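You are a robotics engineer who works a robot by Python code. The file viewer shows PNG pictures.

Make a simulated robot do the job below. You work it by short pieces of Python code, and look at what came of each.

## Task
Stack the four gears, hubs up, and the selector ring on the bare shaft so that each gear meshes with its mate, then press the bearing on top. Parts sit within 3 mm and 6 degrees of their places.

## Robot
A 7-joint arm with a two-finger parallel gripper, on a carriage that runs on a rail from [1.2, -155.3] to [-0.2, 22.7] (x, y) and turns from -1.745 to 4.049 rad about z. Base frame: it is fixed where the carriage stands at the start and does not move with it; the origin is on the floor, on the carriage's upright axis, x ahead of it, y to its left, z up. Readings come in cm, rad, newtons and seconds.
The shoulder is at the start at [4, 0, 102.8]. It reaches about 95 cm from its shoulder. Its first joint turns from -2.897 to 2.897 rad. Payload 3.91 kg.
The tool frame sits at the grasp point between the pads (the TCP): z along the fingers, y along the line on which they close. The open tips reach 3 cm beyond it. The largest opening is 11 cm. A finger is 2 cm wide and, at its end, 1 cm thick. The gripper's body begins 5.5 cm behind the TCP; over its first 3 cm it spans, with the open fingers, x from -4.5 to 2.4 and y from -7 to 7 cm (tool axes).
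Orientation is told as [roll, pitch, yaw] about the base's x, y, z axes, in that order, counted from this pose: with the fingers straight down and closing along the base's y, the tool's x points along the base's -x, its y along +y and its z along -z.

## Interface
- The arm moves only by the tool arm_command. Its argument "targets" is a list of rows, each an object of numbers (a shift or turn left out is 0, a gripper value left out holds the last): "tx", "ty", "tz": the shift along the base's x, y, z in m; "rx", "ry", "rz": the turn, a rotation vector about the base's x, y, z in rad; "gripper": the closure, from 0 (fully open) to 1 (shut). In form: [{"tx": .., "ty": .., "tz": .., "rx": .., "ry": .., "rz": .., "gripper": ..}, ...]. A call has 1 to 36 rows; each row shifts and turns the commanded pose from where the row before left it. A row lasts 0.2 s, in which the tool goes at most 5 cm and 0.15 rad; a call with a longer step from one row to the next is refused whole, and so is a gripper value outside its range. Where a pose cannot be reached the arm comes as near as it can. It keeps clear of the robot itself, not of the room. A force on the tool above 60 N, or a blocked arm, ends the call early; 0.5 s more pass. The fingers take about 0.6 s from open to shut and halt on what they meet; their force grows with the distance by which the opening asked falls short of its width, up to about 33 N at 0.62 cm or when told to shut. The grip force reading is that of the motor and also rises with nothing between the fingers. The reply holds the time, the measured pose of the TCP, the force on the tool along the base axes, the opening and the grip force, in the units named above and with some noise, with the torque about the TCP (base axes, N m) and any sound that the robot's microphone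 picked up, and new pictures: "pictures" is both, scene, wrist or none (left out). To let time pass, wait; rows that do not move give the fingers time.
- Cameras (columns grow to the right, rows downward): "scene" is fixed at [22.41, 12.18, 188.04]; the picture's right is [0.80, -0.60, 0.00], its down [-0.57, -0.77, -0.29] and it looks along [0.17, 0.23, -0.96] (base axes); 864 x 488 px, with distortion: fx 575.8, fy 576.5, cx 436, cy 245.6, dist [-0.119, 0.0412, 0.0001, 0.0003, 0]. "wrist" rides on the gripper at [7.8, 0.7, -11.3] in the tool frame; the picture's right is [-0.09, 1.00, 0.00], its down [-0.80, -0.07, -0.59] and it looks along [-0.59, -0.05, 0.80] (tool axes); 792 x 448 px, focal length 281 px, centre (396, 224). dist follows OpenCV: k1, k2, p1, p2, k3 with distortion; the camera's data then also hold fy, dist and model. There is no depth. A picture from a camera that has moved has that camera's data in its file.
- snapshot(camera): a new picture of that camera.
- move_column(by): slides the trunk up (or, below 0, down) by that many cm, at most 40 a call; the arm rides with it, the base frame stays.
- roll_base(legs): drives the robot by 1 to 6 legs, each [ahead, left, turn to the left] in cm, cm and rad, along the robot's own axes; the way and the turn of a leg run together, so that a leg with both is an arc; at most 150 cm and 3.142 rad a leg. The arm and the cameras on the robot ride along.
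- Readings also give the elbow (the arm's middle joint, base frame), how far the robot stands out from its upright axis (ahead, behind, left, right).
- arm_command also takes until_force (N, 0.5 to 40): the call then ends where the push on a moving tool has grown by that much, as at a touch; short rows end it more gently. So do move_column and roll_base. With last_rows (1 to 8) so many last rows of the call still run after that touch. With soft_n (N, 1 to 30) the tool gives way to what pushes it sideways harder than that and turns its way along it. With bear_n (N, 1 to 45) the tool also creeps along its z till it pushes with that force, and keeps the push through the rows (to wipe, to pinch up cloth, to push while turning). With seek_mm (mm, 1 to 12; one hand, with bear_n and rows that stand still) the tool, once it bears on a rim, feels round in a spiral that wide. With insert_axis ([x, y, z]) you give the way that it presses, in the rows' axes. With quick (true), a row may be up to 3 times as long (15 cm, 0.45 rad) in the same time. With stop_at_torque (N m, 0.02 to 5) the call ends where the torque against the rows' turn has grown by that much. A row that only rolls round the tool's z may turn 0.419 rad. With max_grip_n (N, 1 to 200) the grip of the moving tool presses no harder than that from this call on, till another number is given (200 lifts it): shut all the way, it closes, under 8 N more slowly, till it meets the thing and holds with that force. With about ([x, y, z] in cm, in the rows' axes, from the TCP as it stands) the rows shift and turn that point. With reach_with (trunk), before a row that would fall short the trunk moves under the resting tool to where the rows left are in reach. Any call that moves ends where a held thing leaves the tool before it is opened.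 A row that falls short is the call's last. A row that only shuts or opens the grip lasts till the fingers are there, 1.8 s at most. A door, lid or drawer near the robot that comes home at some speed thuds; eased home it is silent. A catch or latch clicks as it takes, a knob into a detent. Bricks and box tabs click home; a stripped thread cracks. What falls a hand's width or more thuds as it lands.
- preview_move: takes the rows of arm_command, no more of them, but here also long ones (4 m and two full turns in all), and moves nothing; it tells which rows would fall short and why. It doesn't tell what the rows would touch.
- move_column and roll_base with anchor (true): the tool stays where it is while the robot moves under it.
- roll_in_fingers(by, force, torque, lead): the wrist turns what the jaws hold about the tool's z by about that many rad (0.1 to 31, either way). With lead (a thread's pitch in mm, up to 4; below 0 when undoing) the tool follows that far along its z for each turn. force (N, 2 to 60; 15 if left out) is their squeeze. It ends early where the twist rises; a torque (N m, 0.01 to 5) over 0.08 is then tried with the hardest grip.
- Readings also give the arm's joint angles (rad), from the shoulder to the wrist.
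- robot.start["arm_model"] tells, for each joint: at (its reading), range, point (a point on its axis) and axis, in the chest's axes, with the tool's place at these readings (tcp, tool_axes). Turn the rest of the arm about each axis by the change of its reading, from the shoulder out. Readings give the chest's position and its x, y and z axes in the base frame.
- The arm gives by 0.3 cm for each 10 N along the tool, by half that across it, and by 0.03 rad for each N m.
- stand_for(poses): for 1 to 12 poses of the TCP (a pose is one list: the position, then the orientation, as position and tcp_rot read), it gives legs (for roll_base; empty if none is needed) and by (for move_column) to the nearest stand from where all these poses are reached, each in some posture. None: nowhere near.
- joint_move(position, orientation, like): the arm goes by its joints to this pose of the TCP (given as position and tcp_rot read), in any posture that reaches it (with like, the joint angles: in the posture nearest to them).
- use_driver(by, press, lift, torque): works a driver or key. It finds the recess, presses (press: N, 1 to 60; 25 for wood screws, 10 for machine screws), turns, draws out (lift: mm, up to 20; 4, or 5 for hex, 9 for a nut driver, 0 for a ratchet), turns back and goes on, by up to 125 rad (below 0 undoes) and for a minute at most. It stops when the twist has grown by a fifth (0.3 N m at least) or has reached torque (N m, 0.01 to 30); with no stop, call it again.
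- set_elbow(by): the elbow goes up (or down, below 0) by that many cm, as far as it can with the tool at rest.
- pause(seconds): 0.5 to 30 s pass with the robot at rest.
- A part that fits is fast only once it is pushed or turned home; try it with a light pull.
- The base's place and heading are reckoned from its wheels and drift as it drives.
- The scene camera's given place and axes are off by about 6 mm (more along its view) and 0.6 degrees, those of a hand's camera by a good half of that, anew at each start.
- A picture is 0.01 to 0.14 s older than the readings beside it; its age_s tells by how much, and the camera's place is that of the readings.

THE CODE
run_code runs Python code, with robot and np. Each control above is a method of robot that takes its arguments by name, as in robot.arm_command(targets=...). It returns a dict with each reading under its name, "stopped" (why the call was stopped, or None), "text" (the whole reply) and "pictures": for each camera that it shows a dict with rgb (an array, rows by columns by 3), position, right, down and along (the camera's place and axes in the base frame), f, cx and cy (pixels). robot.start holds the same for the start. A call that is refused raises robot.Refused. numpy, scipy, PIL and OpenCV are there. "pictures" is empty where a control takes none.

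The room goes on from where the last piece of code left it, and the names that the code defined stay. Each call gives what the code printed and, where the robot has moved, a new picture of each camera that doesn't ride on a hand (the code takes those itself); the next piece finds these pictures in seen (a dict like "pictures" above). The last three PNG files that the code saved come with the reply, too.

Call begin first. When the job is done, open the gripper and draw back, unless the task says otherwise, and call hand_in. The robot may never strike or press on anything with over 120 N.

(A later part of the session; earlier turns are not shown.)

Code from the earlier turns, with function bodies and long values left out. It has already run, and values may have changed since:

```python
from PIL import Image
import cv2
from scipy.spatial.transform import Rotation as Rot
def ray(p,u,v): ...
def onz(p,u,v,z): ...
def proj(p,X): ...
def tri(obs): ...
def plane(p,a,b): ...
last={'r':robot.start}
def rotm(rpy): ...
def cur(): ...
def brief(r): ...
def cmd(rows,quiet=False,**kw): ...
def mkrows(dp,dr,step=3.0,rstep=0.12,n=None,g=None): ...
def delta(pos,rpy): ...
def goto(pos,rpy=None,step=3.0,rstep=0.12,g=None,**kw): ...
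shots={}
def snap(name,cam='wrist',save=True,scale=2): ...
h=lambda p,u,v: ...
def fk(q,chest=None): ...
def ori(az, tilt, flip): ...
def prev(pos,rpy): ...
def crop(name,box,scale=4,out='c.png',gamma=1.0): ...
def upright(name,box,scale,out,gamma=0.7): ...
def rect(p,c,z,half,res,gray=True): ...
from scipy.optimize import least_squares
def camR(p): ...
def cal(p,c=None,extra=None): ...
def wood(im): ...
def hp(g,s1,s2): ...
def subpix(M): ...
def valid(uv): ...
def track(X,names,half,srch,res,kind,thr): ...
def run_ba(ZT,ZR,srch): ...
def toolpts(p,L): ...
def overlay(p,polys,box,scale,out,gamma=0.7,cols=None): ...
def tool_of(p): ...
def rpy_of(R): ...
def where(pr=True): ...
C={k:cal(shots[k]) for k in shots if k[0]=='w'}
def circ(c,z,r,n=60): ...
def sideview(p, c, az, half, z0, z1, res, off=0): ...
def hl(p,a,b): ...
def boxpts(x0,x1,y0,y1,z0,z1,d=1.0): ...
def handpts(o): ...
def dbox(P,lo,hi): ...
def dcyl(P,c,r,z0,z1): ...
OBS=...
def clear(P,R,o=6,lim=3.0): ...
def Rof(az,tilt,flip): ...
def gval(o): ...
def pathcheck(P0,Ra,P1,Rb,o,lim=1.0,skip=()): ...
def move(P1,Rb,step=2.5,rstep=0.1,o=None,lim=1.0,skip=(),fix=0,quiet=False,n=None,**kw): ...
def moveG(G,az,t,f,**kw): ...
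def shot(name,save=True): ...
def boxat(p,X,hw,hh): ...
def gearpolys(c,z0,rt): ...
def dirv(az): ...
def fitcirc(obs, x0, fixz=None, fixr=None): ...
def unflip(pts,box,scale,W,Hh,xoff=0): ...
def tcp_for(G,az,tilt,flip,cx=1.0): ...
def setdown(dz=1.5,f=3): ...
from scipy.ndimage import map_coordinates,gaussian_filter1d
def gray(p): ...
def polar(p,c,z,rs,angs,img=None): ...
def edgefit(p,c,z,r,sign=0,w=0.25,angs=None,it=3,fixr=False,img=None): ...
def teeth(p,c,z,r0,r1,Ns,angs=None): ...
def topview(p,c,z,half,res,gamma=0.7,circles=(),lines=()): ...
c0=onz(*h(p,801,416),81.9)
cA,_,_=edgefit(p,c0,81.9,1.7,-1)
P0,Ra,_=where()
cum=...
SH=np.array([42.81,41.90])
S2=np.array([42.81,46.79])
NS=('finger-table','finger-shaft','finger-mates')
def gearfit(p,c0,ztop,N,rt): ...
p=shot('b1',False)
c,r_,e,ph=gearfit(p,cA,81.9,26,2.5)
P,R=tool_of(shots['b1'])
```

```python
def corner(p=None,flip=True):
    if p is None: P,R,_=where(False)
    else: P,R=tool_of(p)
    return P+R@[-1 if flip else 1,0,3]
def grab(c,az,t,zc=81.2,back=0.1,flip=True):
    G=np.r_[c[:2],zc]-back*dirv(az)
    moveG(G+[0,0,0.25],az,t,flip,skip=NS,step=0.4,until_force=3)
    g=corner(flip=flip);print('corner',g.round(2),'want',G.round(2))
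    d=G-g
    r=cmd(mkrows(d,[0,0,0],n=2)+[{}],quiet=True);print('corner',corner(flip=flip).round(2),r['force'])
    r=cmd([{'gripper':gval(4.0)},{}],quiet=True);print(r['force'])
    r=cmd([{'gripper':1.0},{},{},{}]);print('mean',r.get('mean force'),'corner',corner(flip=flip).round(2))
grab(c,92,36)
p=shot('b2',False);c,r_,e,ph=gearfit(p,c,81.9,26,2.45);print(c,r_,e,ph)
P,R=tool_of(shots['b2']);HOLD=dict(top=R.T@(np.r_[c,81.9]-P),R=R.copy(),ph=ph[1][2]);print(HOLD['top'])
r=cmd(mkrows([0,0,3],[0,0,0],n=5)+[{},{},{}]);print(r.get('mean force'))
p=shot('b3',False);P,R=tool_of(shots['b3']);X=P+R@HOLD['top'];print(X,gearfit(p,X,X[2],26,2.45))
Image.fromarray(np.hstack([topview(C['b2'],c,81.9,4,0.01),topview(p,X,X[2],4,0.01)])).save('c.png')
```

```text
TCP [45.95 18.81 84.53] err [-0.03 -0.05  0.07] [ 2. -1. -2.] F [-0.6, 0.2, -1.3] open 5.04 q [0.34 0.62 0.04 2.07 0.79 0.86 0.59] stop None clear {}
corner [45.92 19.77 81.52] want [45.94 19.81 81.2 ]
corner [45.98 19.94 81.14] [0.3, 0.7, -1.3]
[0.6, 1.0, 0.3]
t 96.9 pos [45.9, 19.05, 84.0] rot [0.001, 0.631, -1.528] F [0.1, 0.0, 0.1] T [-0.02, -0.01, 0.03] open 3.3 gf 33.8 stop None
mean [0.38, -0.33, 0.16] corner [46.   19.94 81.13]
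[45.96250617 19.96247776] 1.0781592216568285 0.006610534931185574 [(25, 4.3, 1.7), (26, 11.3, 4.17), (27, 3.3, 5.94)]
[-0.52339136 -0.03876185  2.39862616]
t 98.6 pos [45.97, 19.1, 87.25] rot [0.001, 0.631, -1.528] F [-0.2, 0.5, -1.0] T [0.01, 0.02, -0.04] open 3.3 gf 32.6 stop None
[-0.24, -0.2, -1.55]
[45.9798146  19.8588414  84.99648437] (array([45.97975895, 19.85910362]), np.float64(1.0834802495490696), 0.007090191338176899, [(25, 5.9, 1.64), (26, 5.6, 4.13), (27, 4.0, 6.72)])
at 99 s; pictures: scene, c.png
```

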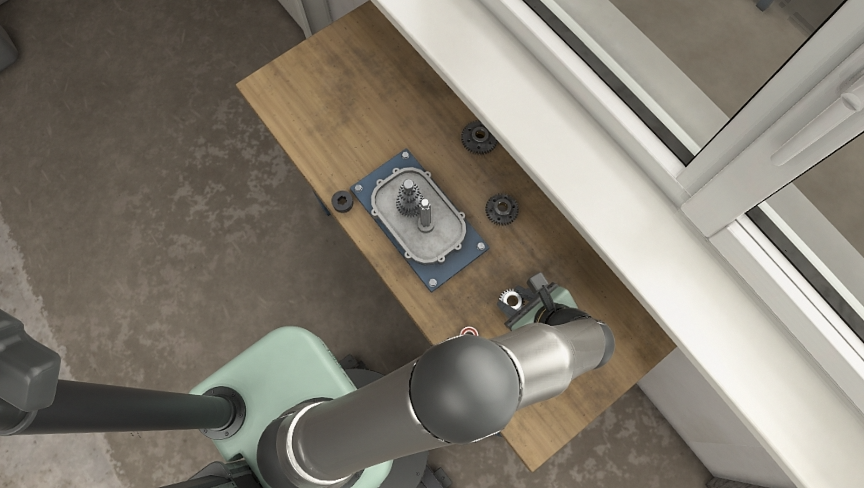

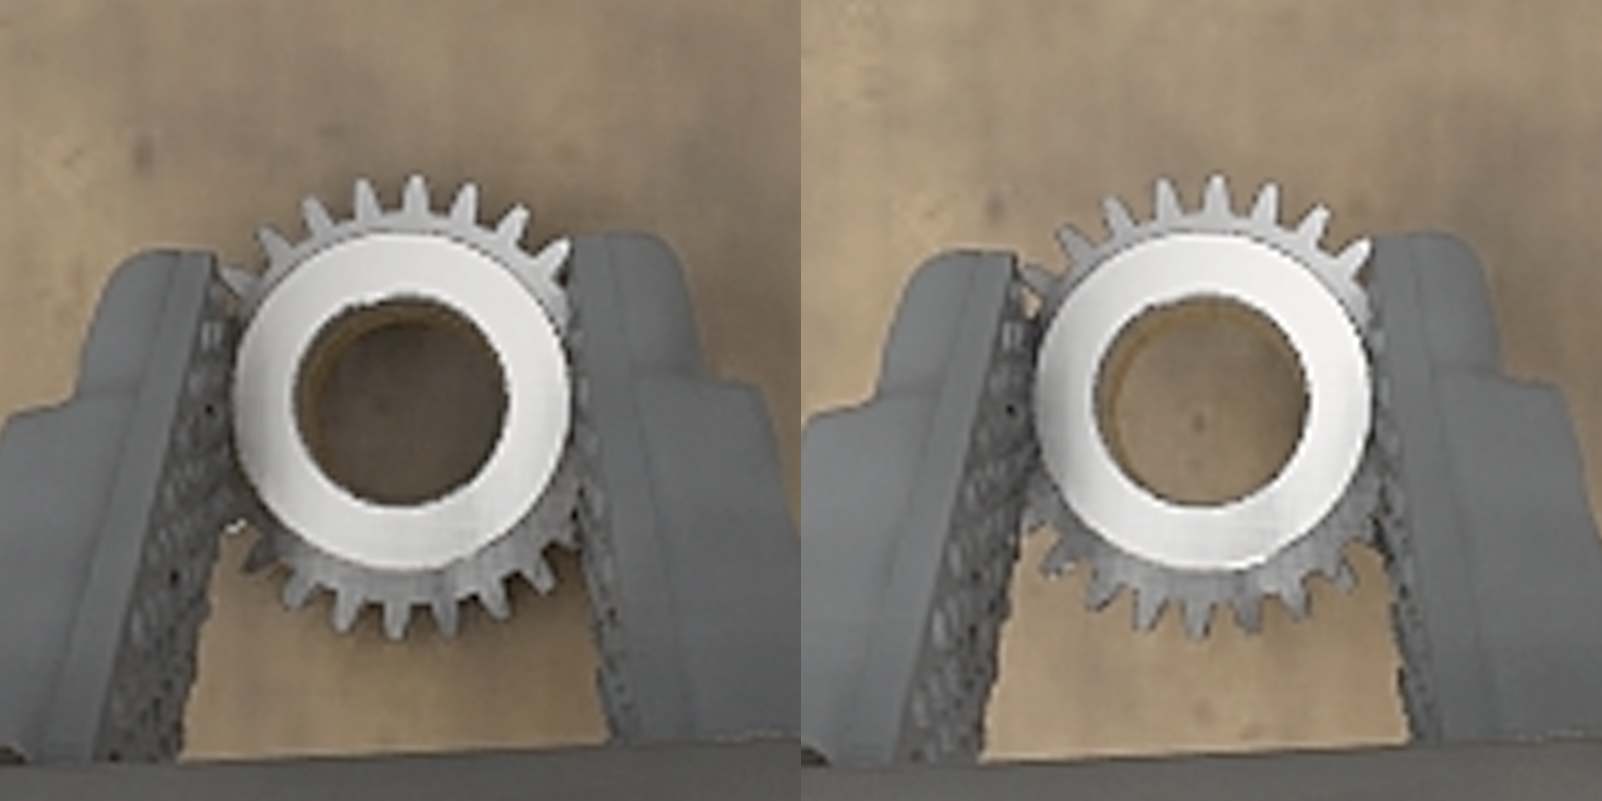

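```python
def Rz(d): return Rot.from_euler('z',d,degrees=True).as_matrix()
def moveH(X,Rt,**kw): return move(np.array(X,float)-Rt@HOLD['top'],Rt,skip=NS,**kw)
def held(name):
    P,R=tool_of(shots[name]);return P+R@HOLD['top'],R
Rt=Rz(-4.15)@HOLD['R']
moveH((44.5,27,98),Rt)
moveH((*SH,98),Rt)
moveH((*SH,96.4),Rt,step=0.6)
p=shot('b4',False);X,R=held('b4');print(X)
c1,r1,e=edgefit(p,SH,93.9,0.7,0,w=0.15);print(c1,r1,e)
Image.fromarray(np.hstack([topview(p,SH+[0,1],93.9,4,0.01),topview(p,SH+[0,1],93.9,4,0.01,circles=[circ(c1,93.9,r1),circ(X,X[2],1.07),circ(X,X[2]-1.9,1.03)])])).save('c.png')
```

```text
TCP [ 44.37  26.29 100.17] err [-0.13  0.29 -0.07] [-1.  2. -7.] F [-0.1, 0.4, -0.9] open 3.3 q [0.19 0.22 0.05 2.12 0.74 1.02 1.  ] stop None clear {}
TCP [ 42.92  40.79 100.09] err [ 0.1  -0.11 -0.15] [-1. -2. -1.] F [-0.3, 0.1, -1.0] open 3.3 q [-0.04  0.21  0.2   2.15  0.84  0.8   1.23] stop None clear {}
TCP [42.84 41.05 98.83] err [0.02 0.14 0.19] [1. 0. 0.] F [0.3, 0.2, -0.9] open 3.3 q [-0.04  0.23  0.21  2.17  0.87  0.77  1.19] stop None clear {}
[42.83189054 42.04455665 96.59094518]
[42.87087644 41.9966788 ] 0.6494032212163992 0.017685377264399338
at 103 s; pictures: scene, c.png
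```

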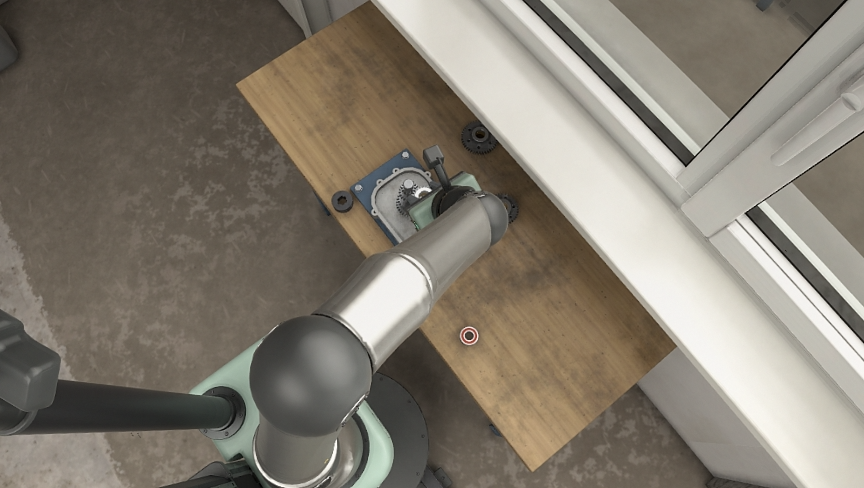

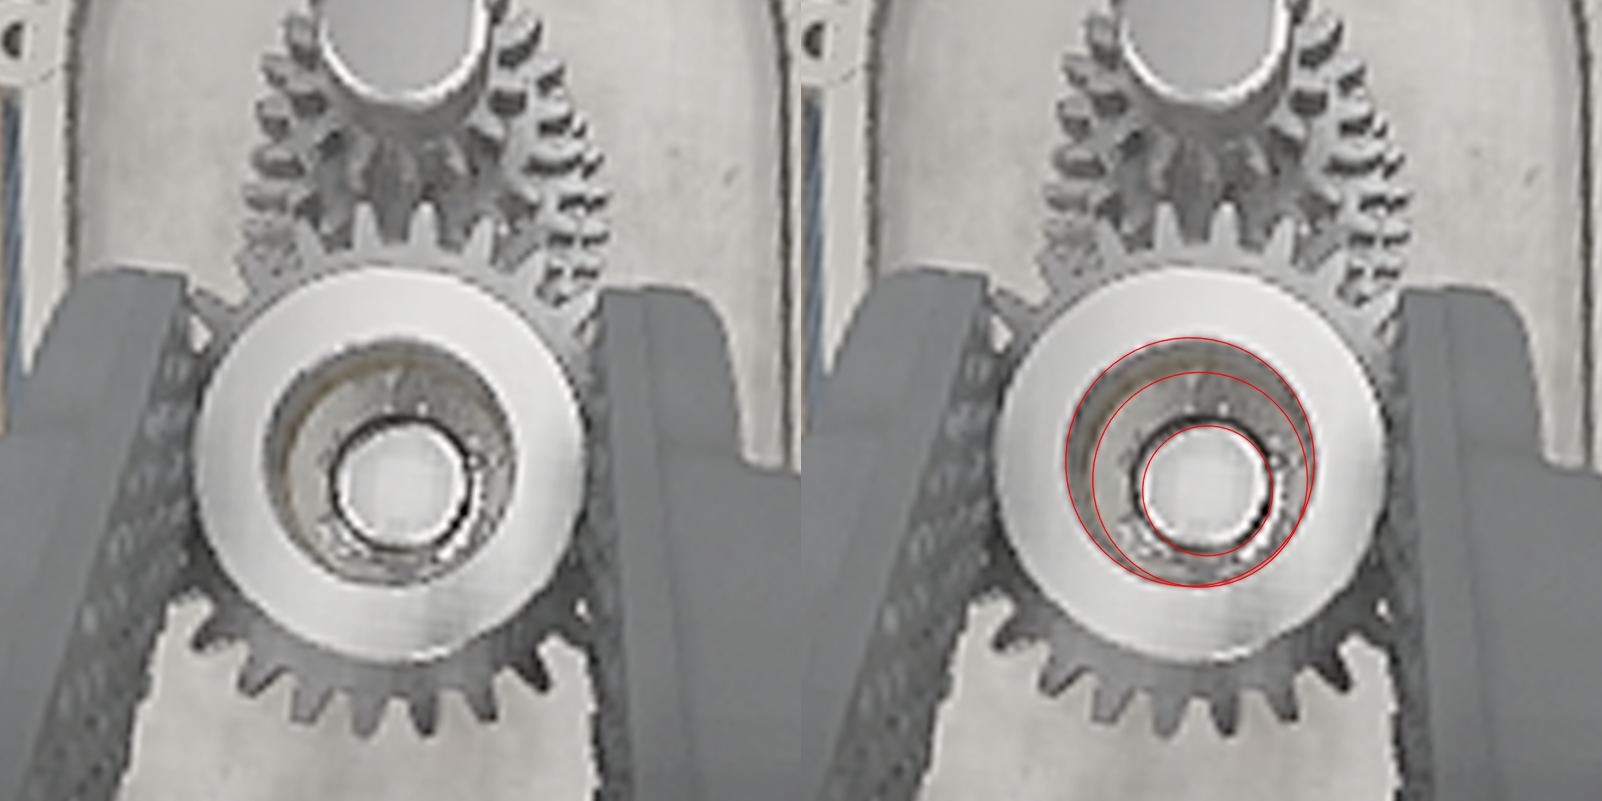

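```python
def shaftoff(name):
    p=shot(name,False);X,R=held(name)
    best=None
    c1,r1,e=edgefit(p,X[:2],93.9,0.66,-1,w=0.2,fixr=True)
    c1,r1,e=edgefit(p,c1,93.9,0.66,-1,w=0.1)
    cb,rb,eb=edgefit(p,X,X[2],1.07,+1,w=0.12)
    tilt=Rot.from_matrix(R@Rt.T).as_rotvec()*1000
    print(name,'gear',X.round(2),'shaft-gear',(c1-X[:2]).round(3),'r',round(r1,3),round(e,3),'bore shift',(cb-X[:2]).round(3),round(rb,3),'tilt',tilt.round(1))
    return c1-X[:2],X,c1,r1
def show(name,z=93.9,half=4,res=0.01,out='c.png',c1=None):
    p=C[name];X,R=held(name)
    ims=[topview(p,X[:2]+[0,1],z,half,res)]
    if c1 is not None: ims.append(topview(p,X[:2]+[0,1],z,half,res,circles=[circ(c1,93.9,.66),circ(X,X[2],1.07)]))
    Image.fromarray(np.hstack(ims)).save(out)
def down(dz,dxy=(0,0),f=4,step=0.15,**kw):
    r=cmd(mkrows([dxy[0],dxy[1],-dz],[0,0,0],step=step),until_force=f,**kw);return r
def nudge(d,dr=(0,0,0),**kw): return cmd(mkrows(d,dr,n=1)+[{},{}],quiet=True,**kw)
d,X,c1,r1=shaftoff('b4')
down(X[2]-94.95,d,step=0.25)
d,X,c1,r1=shaftoff('b5')
for i in range(3):
    if np.linalg.norm(d)<0.035: break
    nudge([*d,0]);d,X,c1,r1=shaftoff('b5')
show('b5',c1=c1)
```

```text
b4 gear [42.83 42.04 96.59] shaft-gear [-0.009  0.02 ] r 0.627 0.01 bore shift [ 0.005 -0.005] 1.086 tilt [0.6 0.1 0. ]
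t 104.6 pos [42.6, 40.86, 97.18] rot [0.002, 0.632, -1.601] F [0.0, 0.1, -0.9] T [-0.04, -0.06, 0.03] open 3.3 gf 32.8 stop None
b5 gear [42.73 41.73 94.95] shaft-gear [0.011 0.158] r 0.627 0.01 bore shift [ 0.006 -0.005] 1.086 tilt [-0.  -0.4  1. ]
b5 gear [42.8  41.92 95.07] shaft-gear [0.03  0.001] r 0.63 0.01 bore shift [ 0.009 -0.006] 1.081 tilt [-0.1 -1.5  2.6]
at 105 s; pictures: scene, c.png
```

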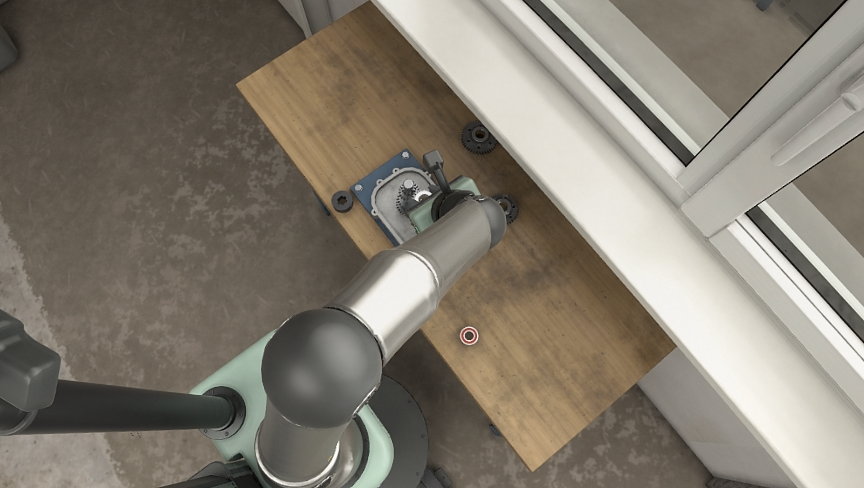

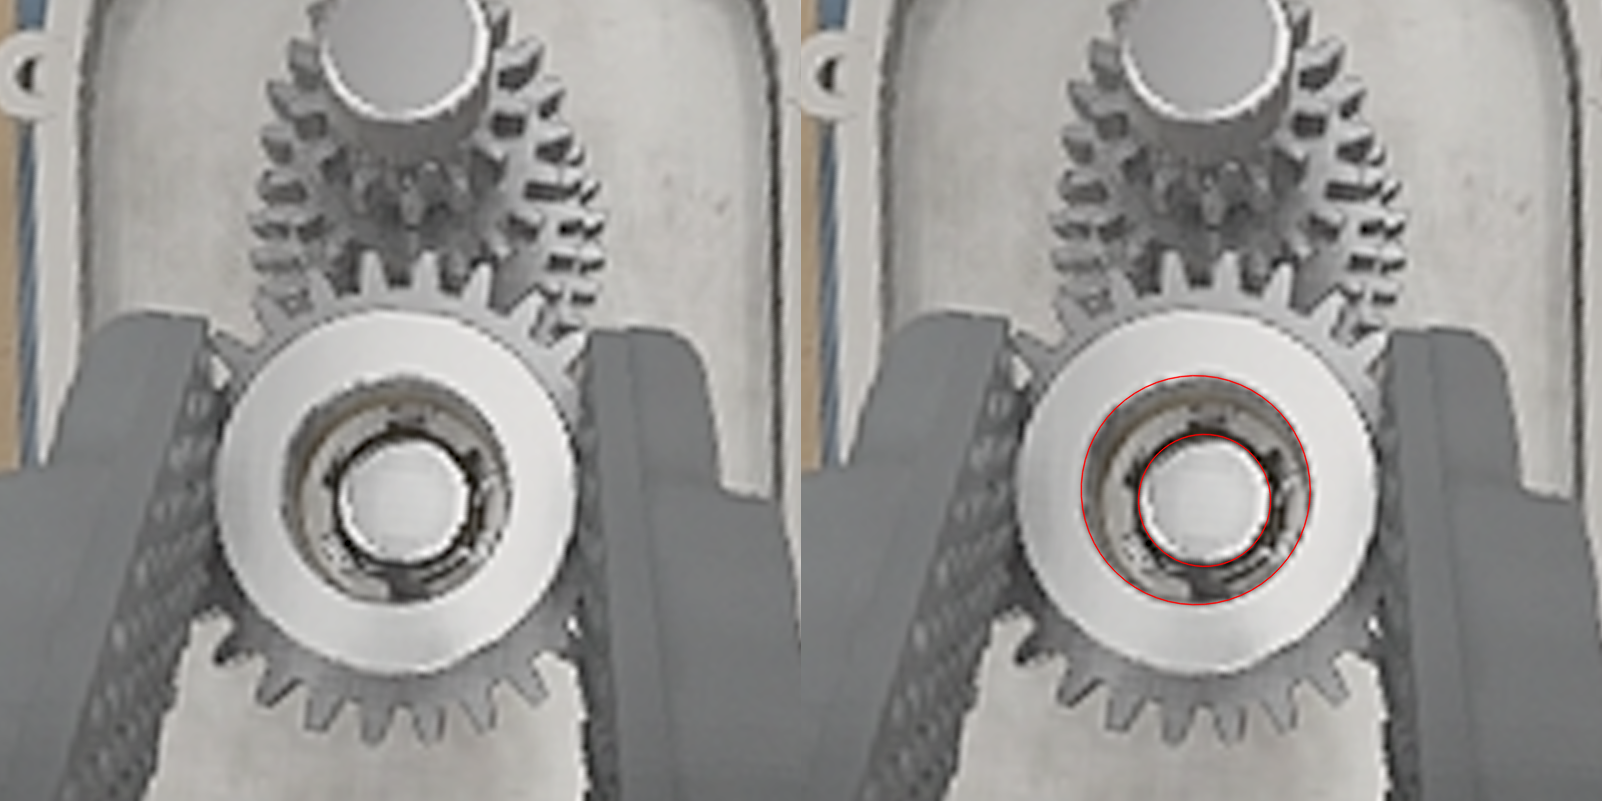

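```python
r=down(1.5,step=0.1)
d,X,c1,r1=shaftoff('b6');show('b6',c1=c1)
```

```text
t 108.7 pos [42.68, 40.96, 95.77] rot [0.004, 0.634, -1.601] F [0.8, 0.9, -0.9] T [0.09, -0.04, -0.01] open 3.3 gf 33.2 stop None
b6 gear [42.82 41.9  93.57] shaft-gear [0.03  0.041] r 0.637 0.013 bore shift [0.003 0.001] 1.089 tilt [ 1.1 -2.4 -0.2]
at 109 s; pictures: scene, c.png
```

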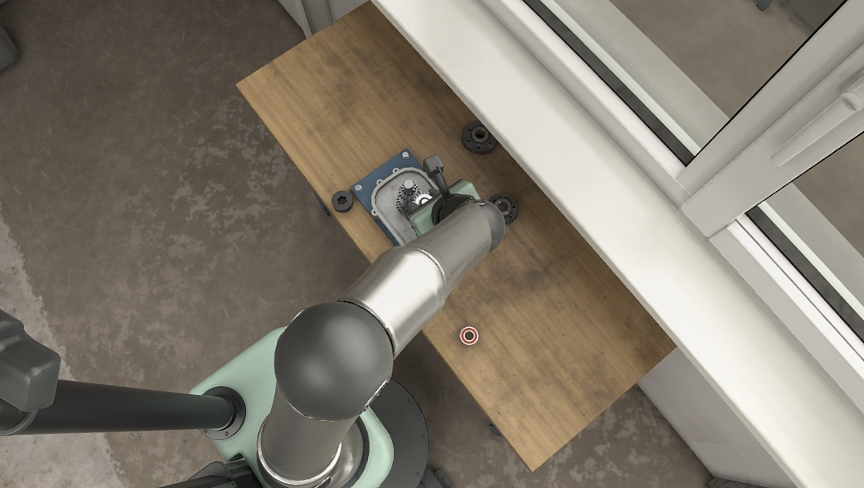

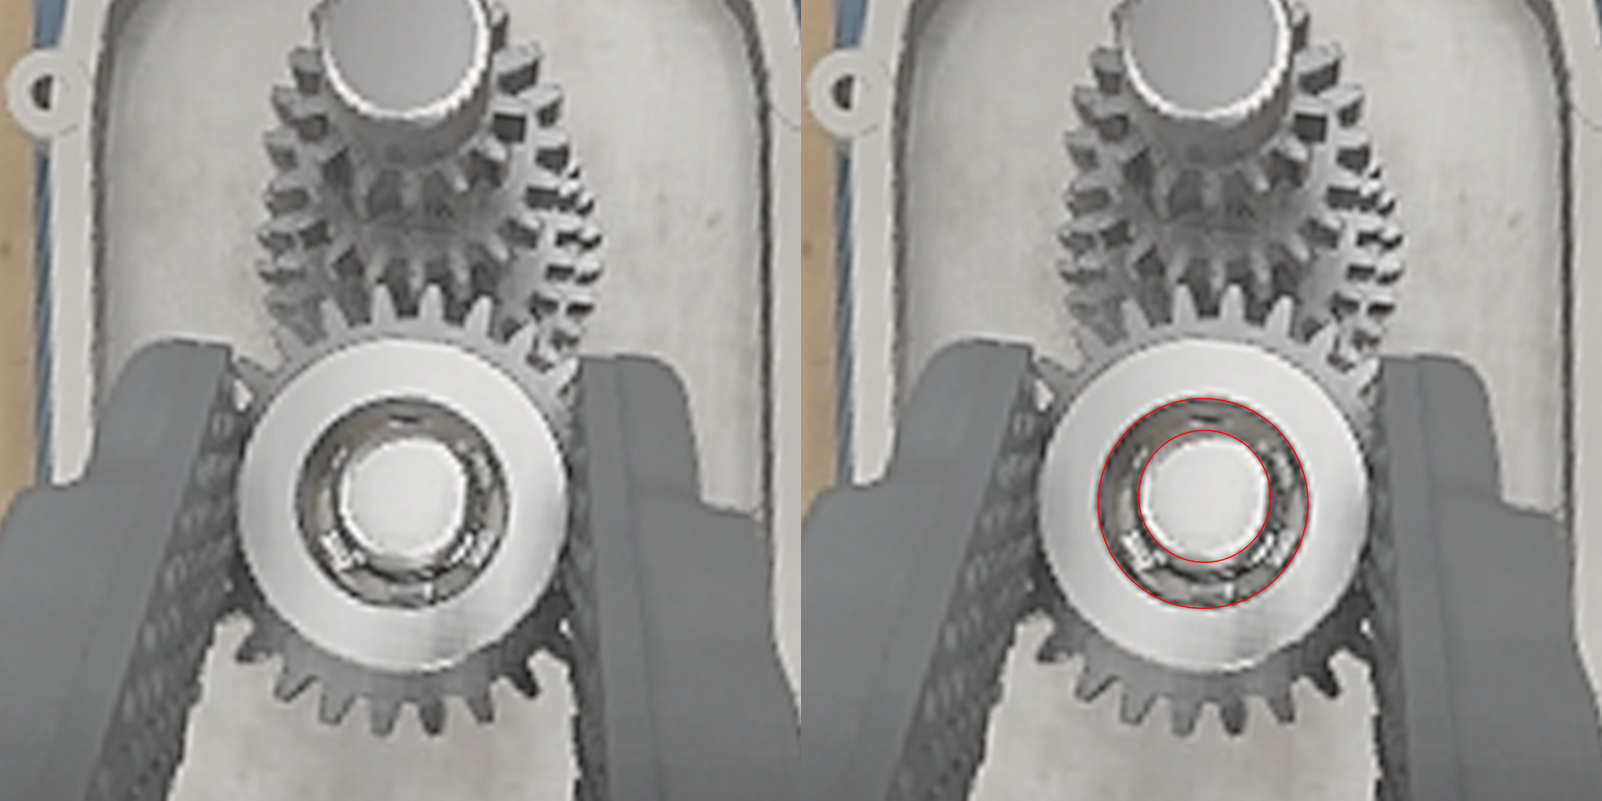

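```python
def status(name):
    r=cmd([{},{},{}],quiet=True);p=shot(name,False);X,R=held(name)
    cb,rb,eb=edgefit(p,X,X[2],1.07,+1,w=0.12)
    print(name,'top',X.round(2),'F',r.get('mean force'),'T',r['ft_torque'],'bore shift',(cb-X[:2]).round(3),'tilt',(Rot.from_matrix(R@Rt.T).as_rotvec()*1000).round(1));return X,np.array(r['mean force'])
X,F=status('b7')
for i in range(6):
    dz=min(2.0,X[2]-86.4)
    if dz<0.15: break
    r=down(dz,np.clip(F[:2]*0.015,-.06,.06),step=0.25,f=5)
    X,F=status('b7')
    if r['stopped']: break
show('b7',z=84.2)
```

```text
b7 top [42.83 41.9  93.55] F [1.33, 1.83, -0.61] T [0.04, -0.06, 0.02] bore shift [0.003 0.001] tilt [ 2.  -3.2 -0.3]
t 111.7 pos [42.65, 40.93, 93.65] rot [0.002, 0.632, -1.601] F [-0.6, -0.1, -1.2] T [-0.02, 0.0, 0.01] open 3.3 gf 32.1 stop None
b7 top [42.92 42.08 91.51] F [-0.11, -0.45, -1.56] T [-0.01, 0.03, 0.0] bore shift [-0.004  0.013] tilt [-0.4 -0.6  0.9]
t 114.7 pos [42.56, 41.1, 91.72] rot [0.002, 0.632, -1.601] F [0.3, -0.1, -0.7] T [-0.03, 0.0, -0.01] open 3.3 gf 33.3 stop None
b7 top [42.87 41.88 89.56] F [-0.05, -0.34, -1.31] T [-0.04, 0.02, 0.01] bore shift [-0.007  0.022] tilt [-1.2 -0.5  0.9]
t 117.7 pos [42.68, 40.96, 89.73] rot [0.002, 0.632, -1.601] F [0.3, -0.5, -2.2] T [-0.04, -0.05, -0.03] open 3.31 gf 33.5 stop None
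b7 top [42.92 42.   87.53] F [-0.29, -0.01, -1.27] T [0.03, 0.04, -0.02] bore shift [-0.005 -0.   ] tilt [-0.1 -1.9  0.1]
t 119.7 pos [42.52, 40.95, 88.6] rot [0.002, 0.634, -1.601] F [1.0, 0.3, -0.8] T [-0.02, 0.01, -0.01] open 3.31 gf 32.6 stop None
b7 top [42.81 41.93 86.45] F [0.29, 0.69, -1.78] T [0.02, 0.01, -0.04] bore shift [ 0.001 -0.012] tilt [-1.4 -1.2  1.3]
at 120 s; pictures: scene, c.png
```

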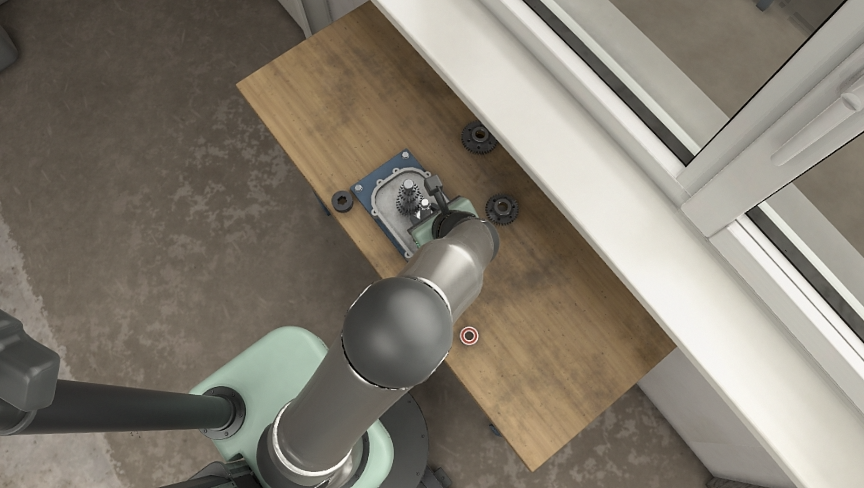

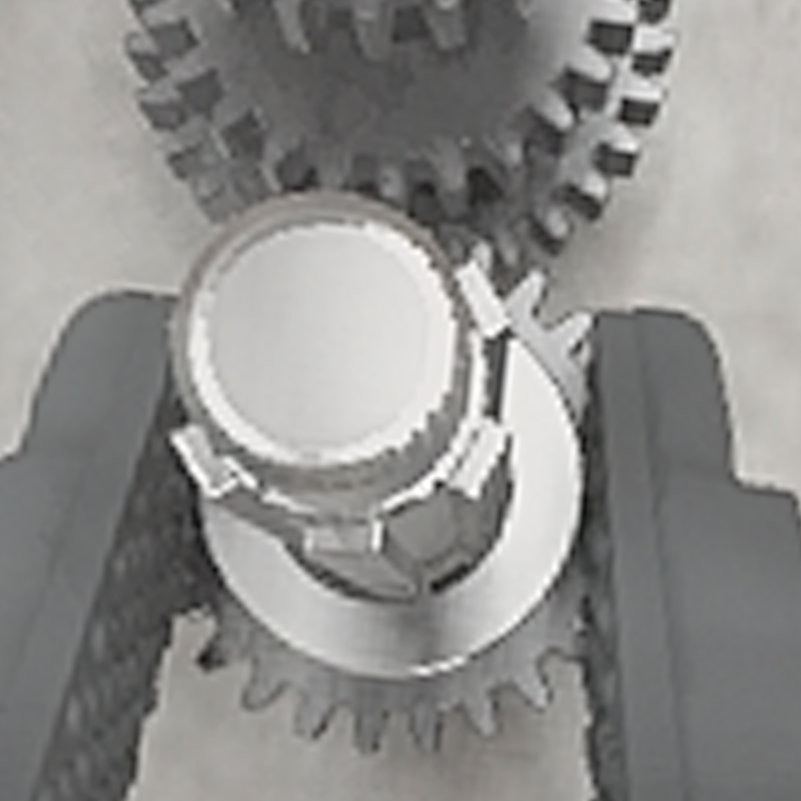

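```python
r=down(2.0,step=0.1,f=4)
X,F=status('b8');show('b8',z=84.2)
```

```text
t 124.5 pos [42.66, 41.0, 87.09] rot [0.002, 0.632, -1.601] F [-0.6, -0.8, -0.1] T [-0.03, 0.06, 0.02] open 3.31 gf 32.9 stop stopped in row 18: the force on the tool changed by as much as was asked; the commanded pose now lies on the row's line, as far along as the tool got
b8 top [42.96 41.95 84.78] F [-0.39, 0.01, 0.04] T [0.0, 0.0, 0.02] bore shift [ 0.005 -0.016] tilt [ 0.  -2.4 -0.5]
at 125 s; pictures: scene, c.png
```

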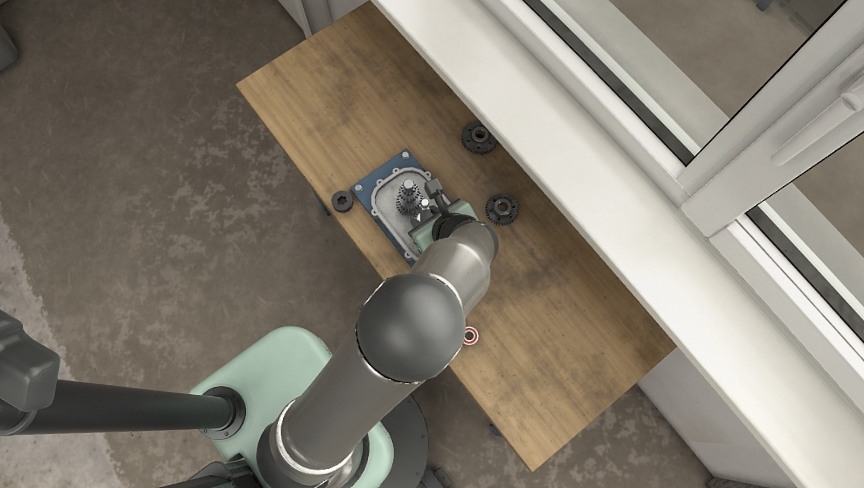

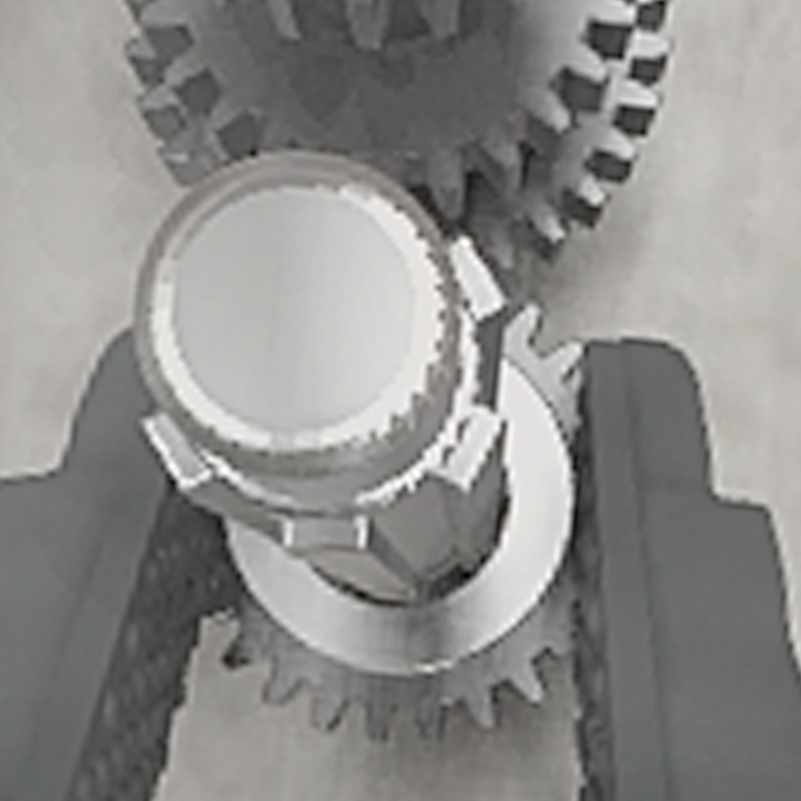

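```python
def release(o=5.4):
    r=cmd([{'gripper':gval(o)},{},{}])
    r=cmd(mkrows([0,-0.6,1.4],[0,0,0],step=0.5),until_force=5)
    P,R,_=where(False)
    move(P+[0,-4,5],R,skip=NS,step=1.5,lim=0.8)
release()
P,R,_=where(False)
move(P+[0,-1,7],R,skip=NS)
moveG((44,44.5,96.5),90,36,True,skip=NS)
p=shot('b9',False)
Image.fromarray(topview(p,SH+[0,1.5],84,5.5,0.0125)).save('c.png')
```

```text
t 126.1 pos [42.66, 41.01, 87.09] rot [0.002, 0.632, -1.601] F [0.9, -0.1, 0.5] T [0.01, 0.04, 0.05] open 5.39 gf 0.0 stop None
t 127.3 pos [42.55, 40.41, 88.6] rot [0.002, 0.632, -1.601] F [-0.1, 0.6, 1.8] T [-0.03, 0.01, -0.02] open 5.39 gf 0.0 stop None
TCP [42.81 36.25 93.43] err [ 0.05  0.   -0.17] [-1.  1. -2.] F [0.2, -0.1, -0.7] open 5.39 q [0.09 0.33 0.23 2.23 0.93 0.71 0.97] stop None clear {'finger-housing': 2.8, 'body-shaft': 2.3}
TCP [ 42.84  35.31 100.5 ] err [0.03 0.06 0.07] [1. 1. 3.] F [-0.1, -0.1, 0.4] open 5.39 q [0.09 0.18 0.19 2.17 0.81 0.88 1.14] stop None clear {}
TCP [44.08 43.51 99.41] err [ 0.08 -0.04 -0.1 ] [ 0.  1. -0.] F [0.4, 0.2, 0.3] open 5.39 q [-0.05  0.27  0.26  2.09  0.81  0.77  1.27] stop None clear {}
at 131 s; pictures: scene, c.png
```

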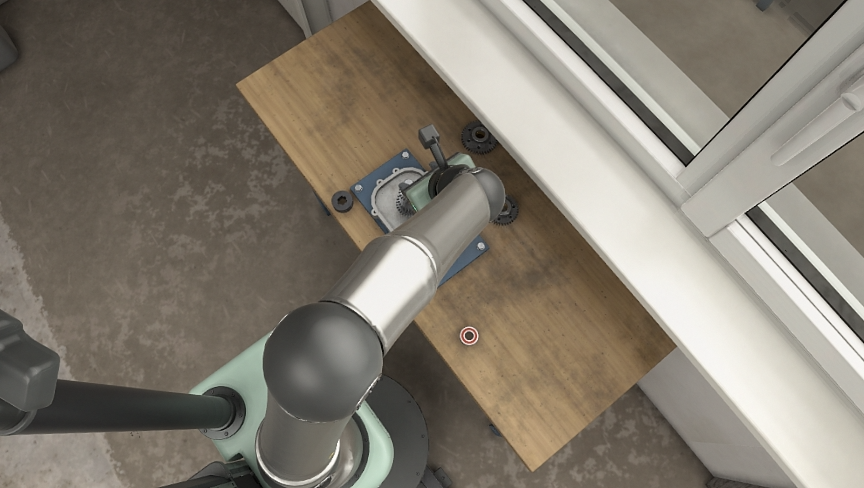

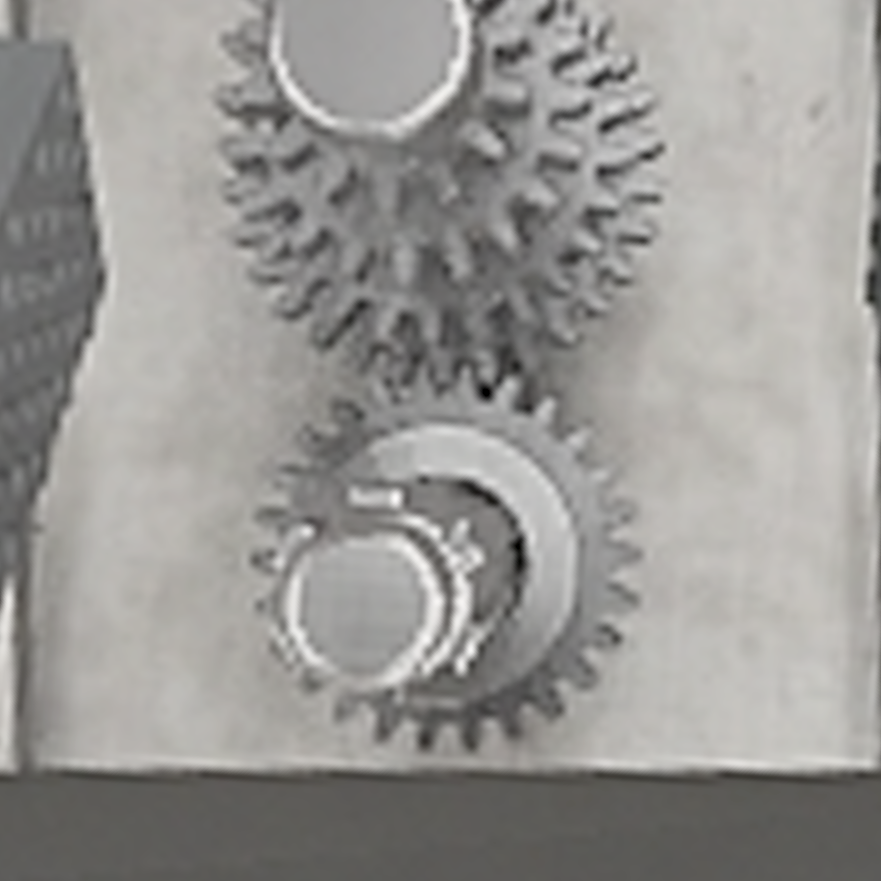

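```python
def armclear():
    P,R,pts,_=fk(last['r']['joint angles']);e,w=pts[3],pts[5]
    S=e+np.linspace(0,1,30)[:,None]*(w-e);rad=np.linspace(5.5,4,30)
    print('  elbow',e.round(0),'wrist',w.round(0),{n:round(float((f(S)-rad).min()),1) for n,f in OBS.items()})
move((43,46,106),Rof(-90,0,False))
move((45,64,103),Rof(0,0,False));armclear()
moveG((50,65,92),0,35,False);armclear()
moveG((57,65,85.5),0,52,False);armclear()
p=shot('c1')
```

```text
TCP [ 43.01  45.96 106.  ] err [ 0.01 -0.04  0.  ] [-2. -3. -5.] F [-0.6, 0.3, 0.1] open 5.39 q [-0.47  0.25  0.15  1.78 -0.04  1.12  2.2 ] stop None clear {}
TCP [ 44.91  64.11 103.  ] err [-0.09  0.11 -0.  ] [-5.  2.  7.] F [-0.5, 0.4, -1.1] open 5.39 q [-0.56  0.66  0.44  1.28 -0.28  1.27  1.  ] stop None clear {}
  elbow [ 25.  35. 131.] wrist [ 45.  64. 123.] {'sill': 19.3, 'table': 39.5, 'housing': 37.8, 'shaft': 29.9, 'mates': 29.4, 'window': 17.2}
TCP [48.98 64.94 95.08] err [-0.12 -0.06  0.05] [7. 4. 3.] F [-0.2, -0.4, 0.1] open 5.39 q [-0.86  0.64  0.1   1.61 -0.89  0.7   1.57] stop None clear {}
  elbow [ 20.  40. 131.] wrist [ 37.  65. 112.] {'sill': 17.5, 'table': 27.9, 'housing': 26.8, 'shaft': 24.8, 'mates': 22.1, 'window': 24.9}
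TCP [55.53 65.1  88.2 ] err [0.28 0.1  0.06] [-5. -1. -6.] F [0.6, 0.3, 0.3] open 5.39 q [-1.06  0.86 -0.22  1.58 -1.36  0.56  2.13] stop None clear {}
  elbow [ 20.  47. 125.] wrist [ 39.  65. 101.] {'sill': 13.9, 'table': 16.8, 'housing': 16.4, 'shaft': 19.1, 'mates': 15.3, 'window': 23.0}
at 140 s; pictures: scene, c1.png
```

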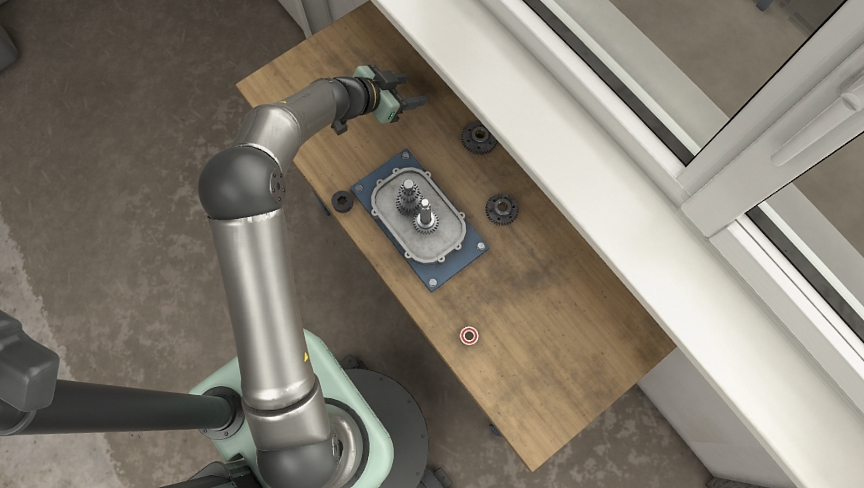

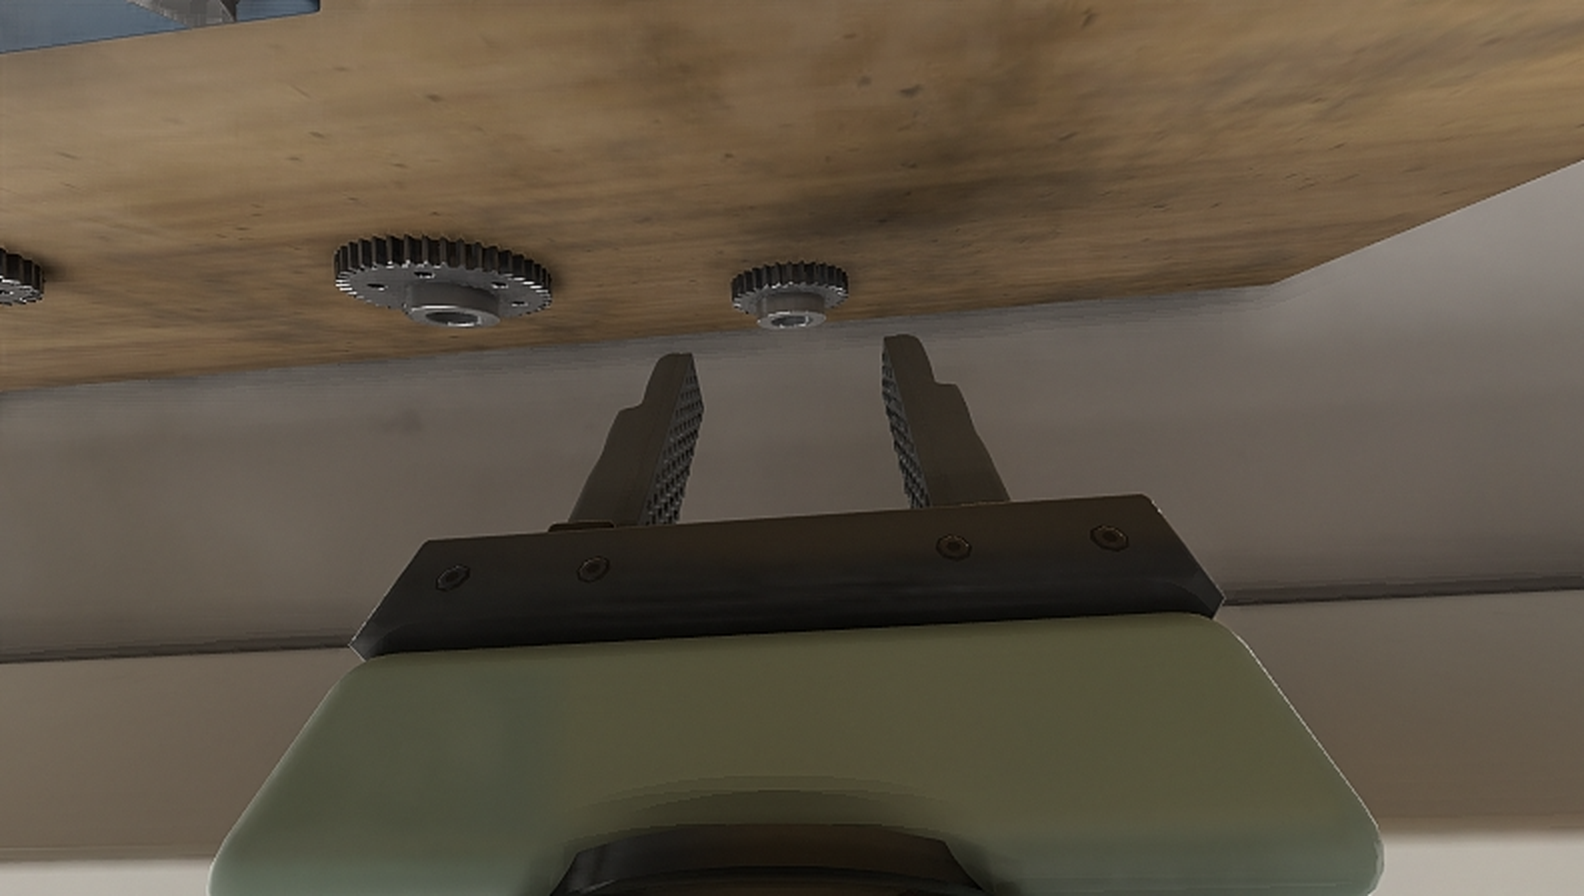

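```python
uv9=proj(C['w9'],[68.6,64.65,82])[0]
print(tri([h(C['c1'],791,320),(C['w9'],*uv9)]),onz(C['w9'],*uv9,81.9),onz(*h(C['c1'],791,320),81.9))
for k in ('w8','w11','w12'):
    print(k,edgefit(C[k],(63.55,50.7),81.9,1.68,-1,w=0.3))
print('D',onz(*h(C['c1'],456,317),81.9))
print(edgefit(C['w9'],(68.7,64.7),81.9,1.68,-1,w=0.3))
moveG((63,64.75,83),0,52,False,step=1.5,until_force=5);armclear()
moveG((66,64.75,82.2),0,52,False,step=1,until_force=5,skip=NS);armclear()
p=shot('c2',False)
a=overlay(p,[],(326,110,466,230),6,None,0.6);b=overlay(p,[circ((68.7,64.75),81.9,1.7),circ((68.7,64.75),80,2.89),circ((68.7,64.75),81,2.89)],(326,110,466,230),6,None,0.6)
Image.fromarray(np.hstack([b,a])[::-1,::-1]).save('c.png')
```

```text
(array([68.56, 64.65, 82.06]), array([0.03, 0.03])) [68.69318468 64.69099744 81.9       ] [69.24433305 64.6405739  81.9       ]
w8 (array([63.55388251, 50.74807935]), np.float64(1.7243547400318784), 0.01647882960701641)
w11 (array([63.45906257, 50.77417947]), np.float64(1.7257386419252498), 0.013783249977052048)
w12 (array([63.47385488, 50.75989959]), np.float64(1.721099119198934), 0.01629218853540726)
D [64.14105268 50.5644399  81.9       ]
(array([68.66186742, 64.68443635]), np.float64(1.7133831893702756), 0.015383816560609276)
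TCP [61.11 64.75 85.61] err [-0.14  0.   -0.03] [-5. -2.  3.] F [0.9, -0.1, 0.5] open 5.39 q [-0.97  0.97 -0.22  1.42 -1.35  0.51  2.05] stop None clear {}
  elbow [ 23.  47. 121.] wrist [45. 65. 98.] {'sill': 8.4, 'table': 14.3, 'housing': 13.9, 'shaft': 16.3, 'mates': 12.6, 'window': 17.7}
TCP [64.24 64.66 84.71] err [-0.01 -0.09 -0.13] [5. 2. 3.] F [0.2, 0.0, -0.8] open 5.39 q [-0.91  1.03 -0.19  1.32 -1.31  0.49  1.97] stop None clear {}
  elbow [ 26.  47. 120.] wrist [48. 65. 98.] {'sill': 5.4, 'table': 13.5, 'housing': 13.1, 'shaft': 15.0, 'mates': 11.5, 'window': 14.8}
at 145 s; pictures: scene, c.png
```

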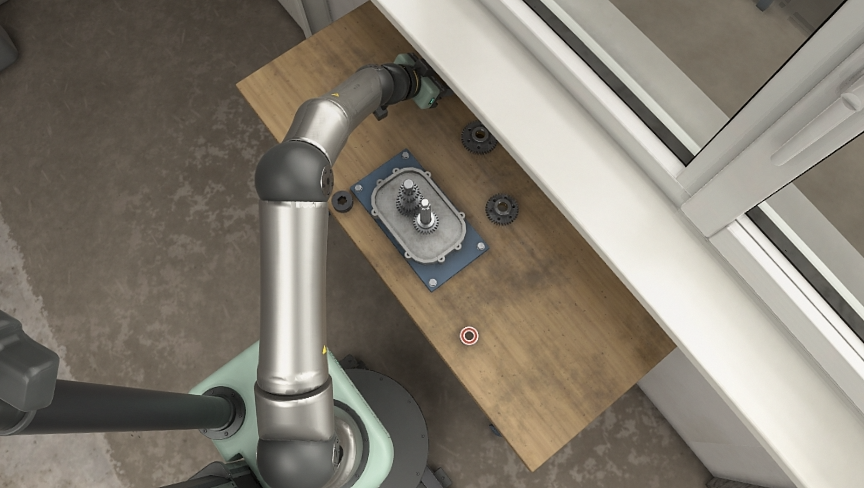

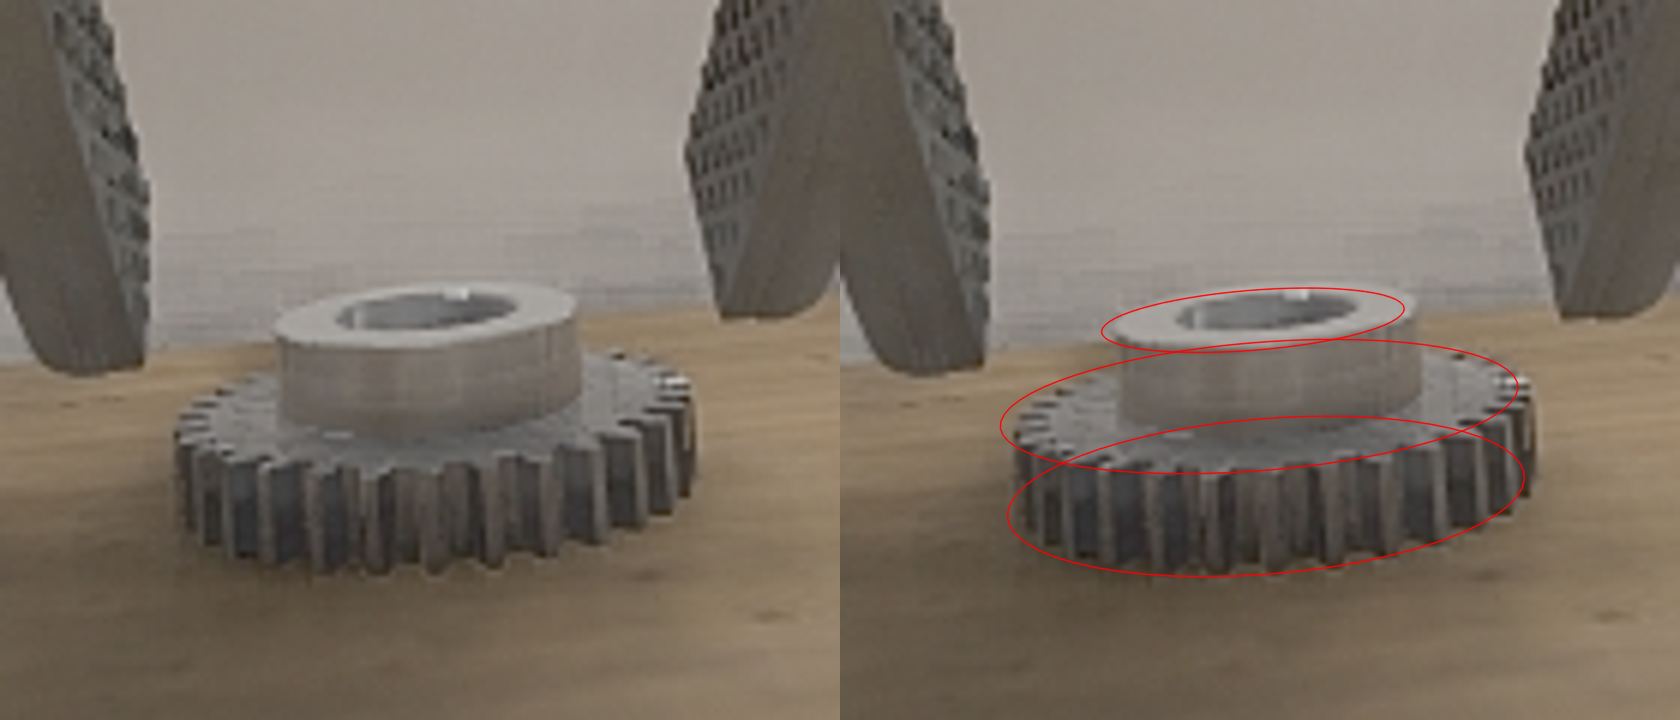

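```python
cB=np.array([68.62,64.62])
moveG((68.0,64.62,81.8),0,52,False,step=0.6,until_force=4,skip=NS);armclear()
grab(cB,0,52,zc=81.25,back=-0.05,flip=False)
p=shot('c3',False)
r=cmd(mkrows([-2,0,1.2],[0,0,0],n=5)+[{},{},{}]);print(r.get('mean force'))
p=shot('c4',False)
a=overlay(C['c3'],[],(326,110,466,230),6,None,0.6);b=overlay(p,[],(326,110,466,230),6,None,0.6)
Image.fromarray(np.hstack([b,a])[::-1,::-1]).save('c.png')
```

```text
TCP [66.1  64.71 84.58] err [-0.15  0.09  0.15] [ 5. -0. -5.] F [0.3, 0.0, 0.1] open 5.39 q [-0.87  1.07 -0.17  1.24 -1.27  0.51  1.9 ] stop None clear {'wrist-sill': 2.9}
  elbow [ 27.  46. 118.] wrist [50. 65. 97.] {'sill': 3.7, 'table': 13.2, 'housing': 12.8, 'shaft': 14.3, 'mates': 11.1, 'window': 13.1}
TCP [67.02 64.58 84.12] err [ 0.1  -0.04 -0.02] [-6. -1.  2.] F [0.1, 0.1, -0.5] open 5.39 q [-0.85  1.09 -0.16  1.21 -1.26  0.51  1.87] stop None clear {'wrist-sill': 2.7}
corner [68.77 64.57 81.49] want [68.67 64.62 81.25]
corner [68.67 64.66 81.27] [-1.1, 0.1, -0.5]
[-0.1, -0.6, -0.4]
t 149.7 pos [66.67, 64.9, 83.79] rot [-0.01, -0.909, 0.008] F [-0.2, 0.6, 0.3] T [0.0, 0.01, 0.01] open 3.32 gf 33.2 stop None
mean [0.06, 0.11, 0.15] corner [68.66 64.67 81.27]
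t 151.4 pos [64.71, 64.75, 84.95] rot [-0.009, -0.909, 0.009] F [0.3, 0.3, -1.8] T [0.02, 0.03, 0.02] open 3.32 gf 33.2 stop None
[0.01, -0.23, -2.33]
at 151 s; pictures: scene, c.png
```

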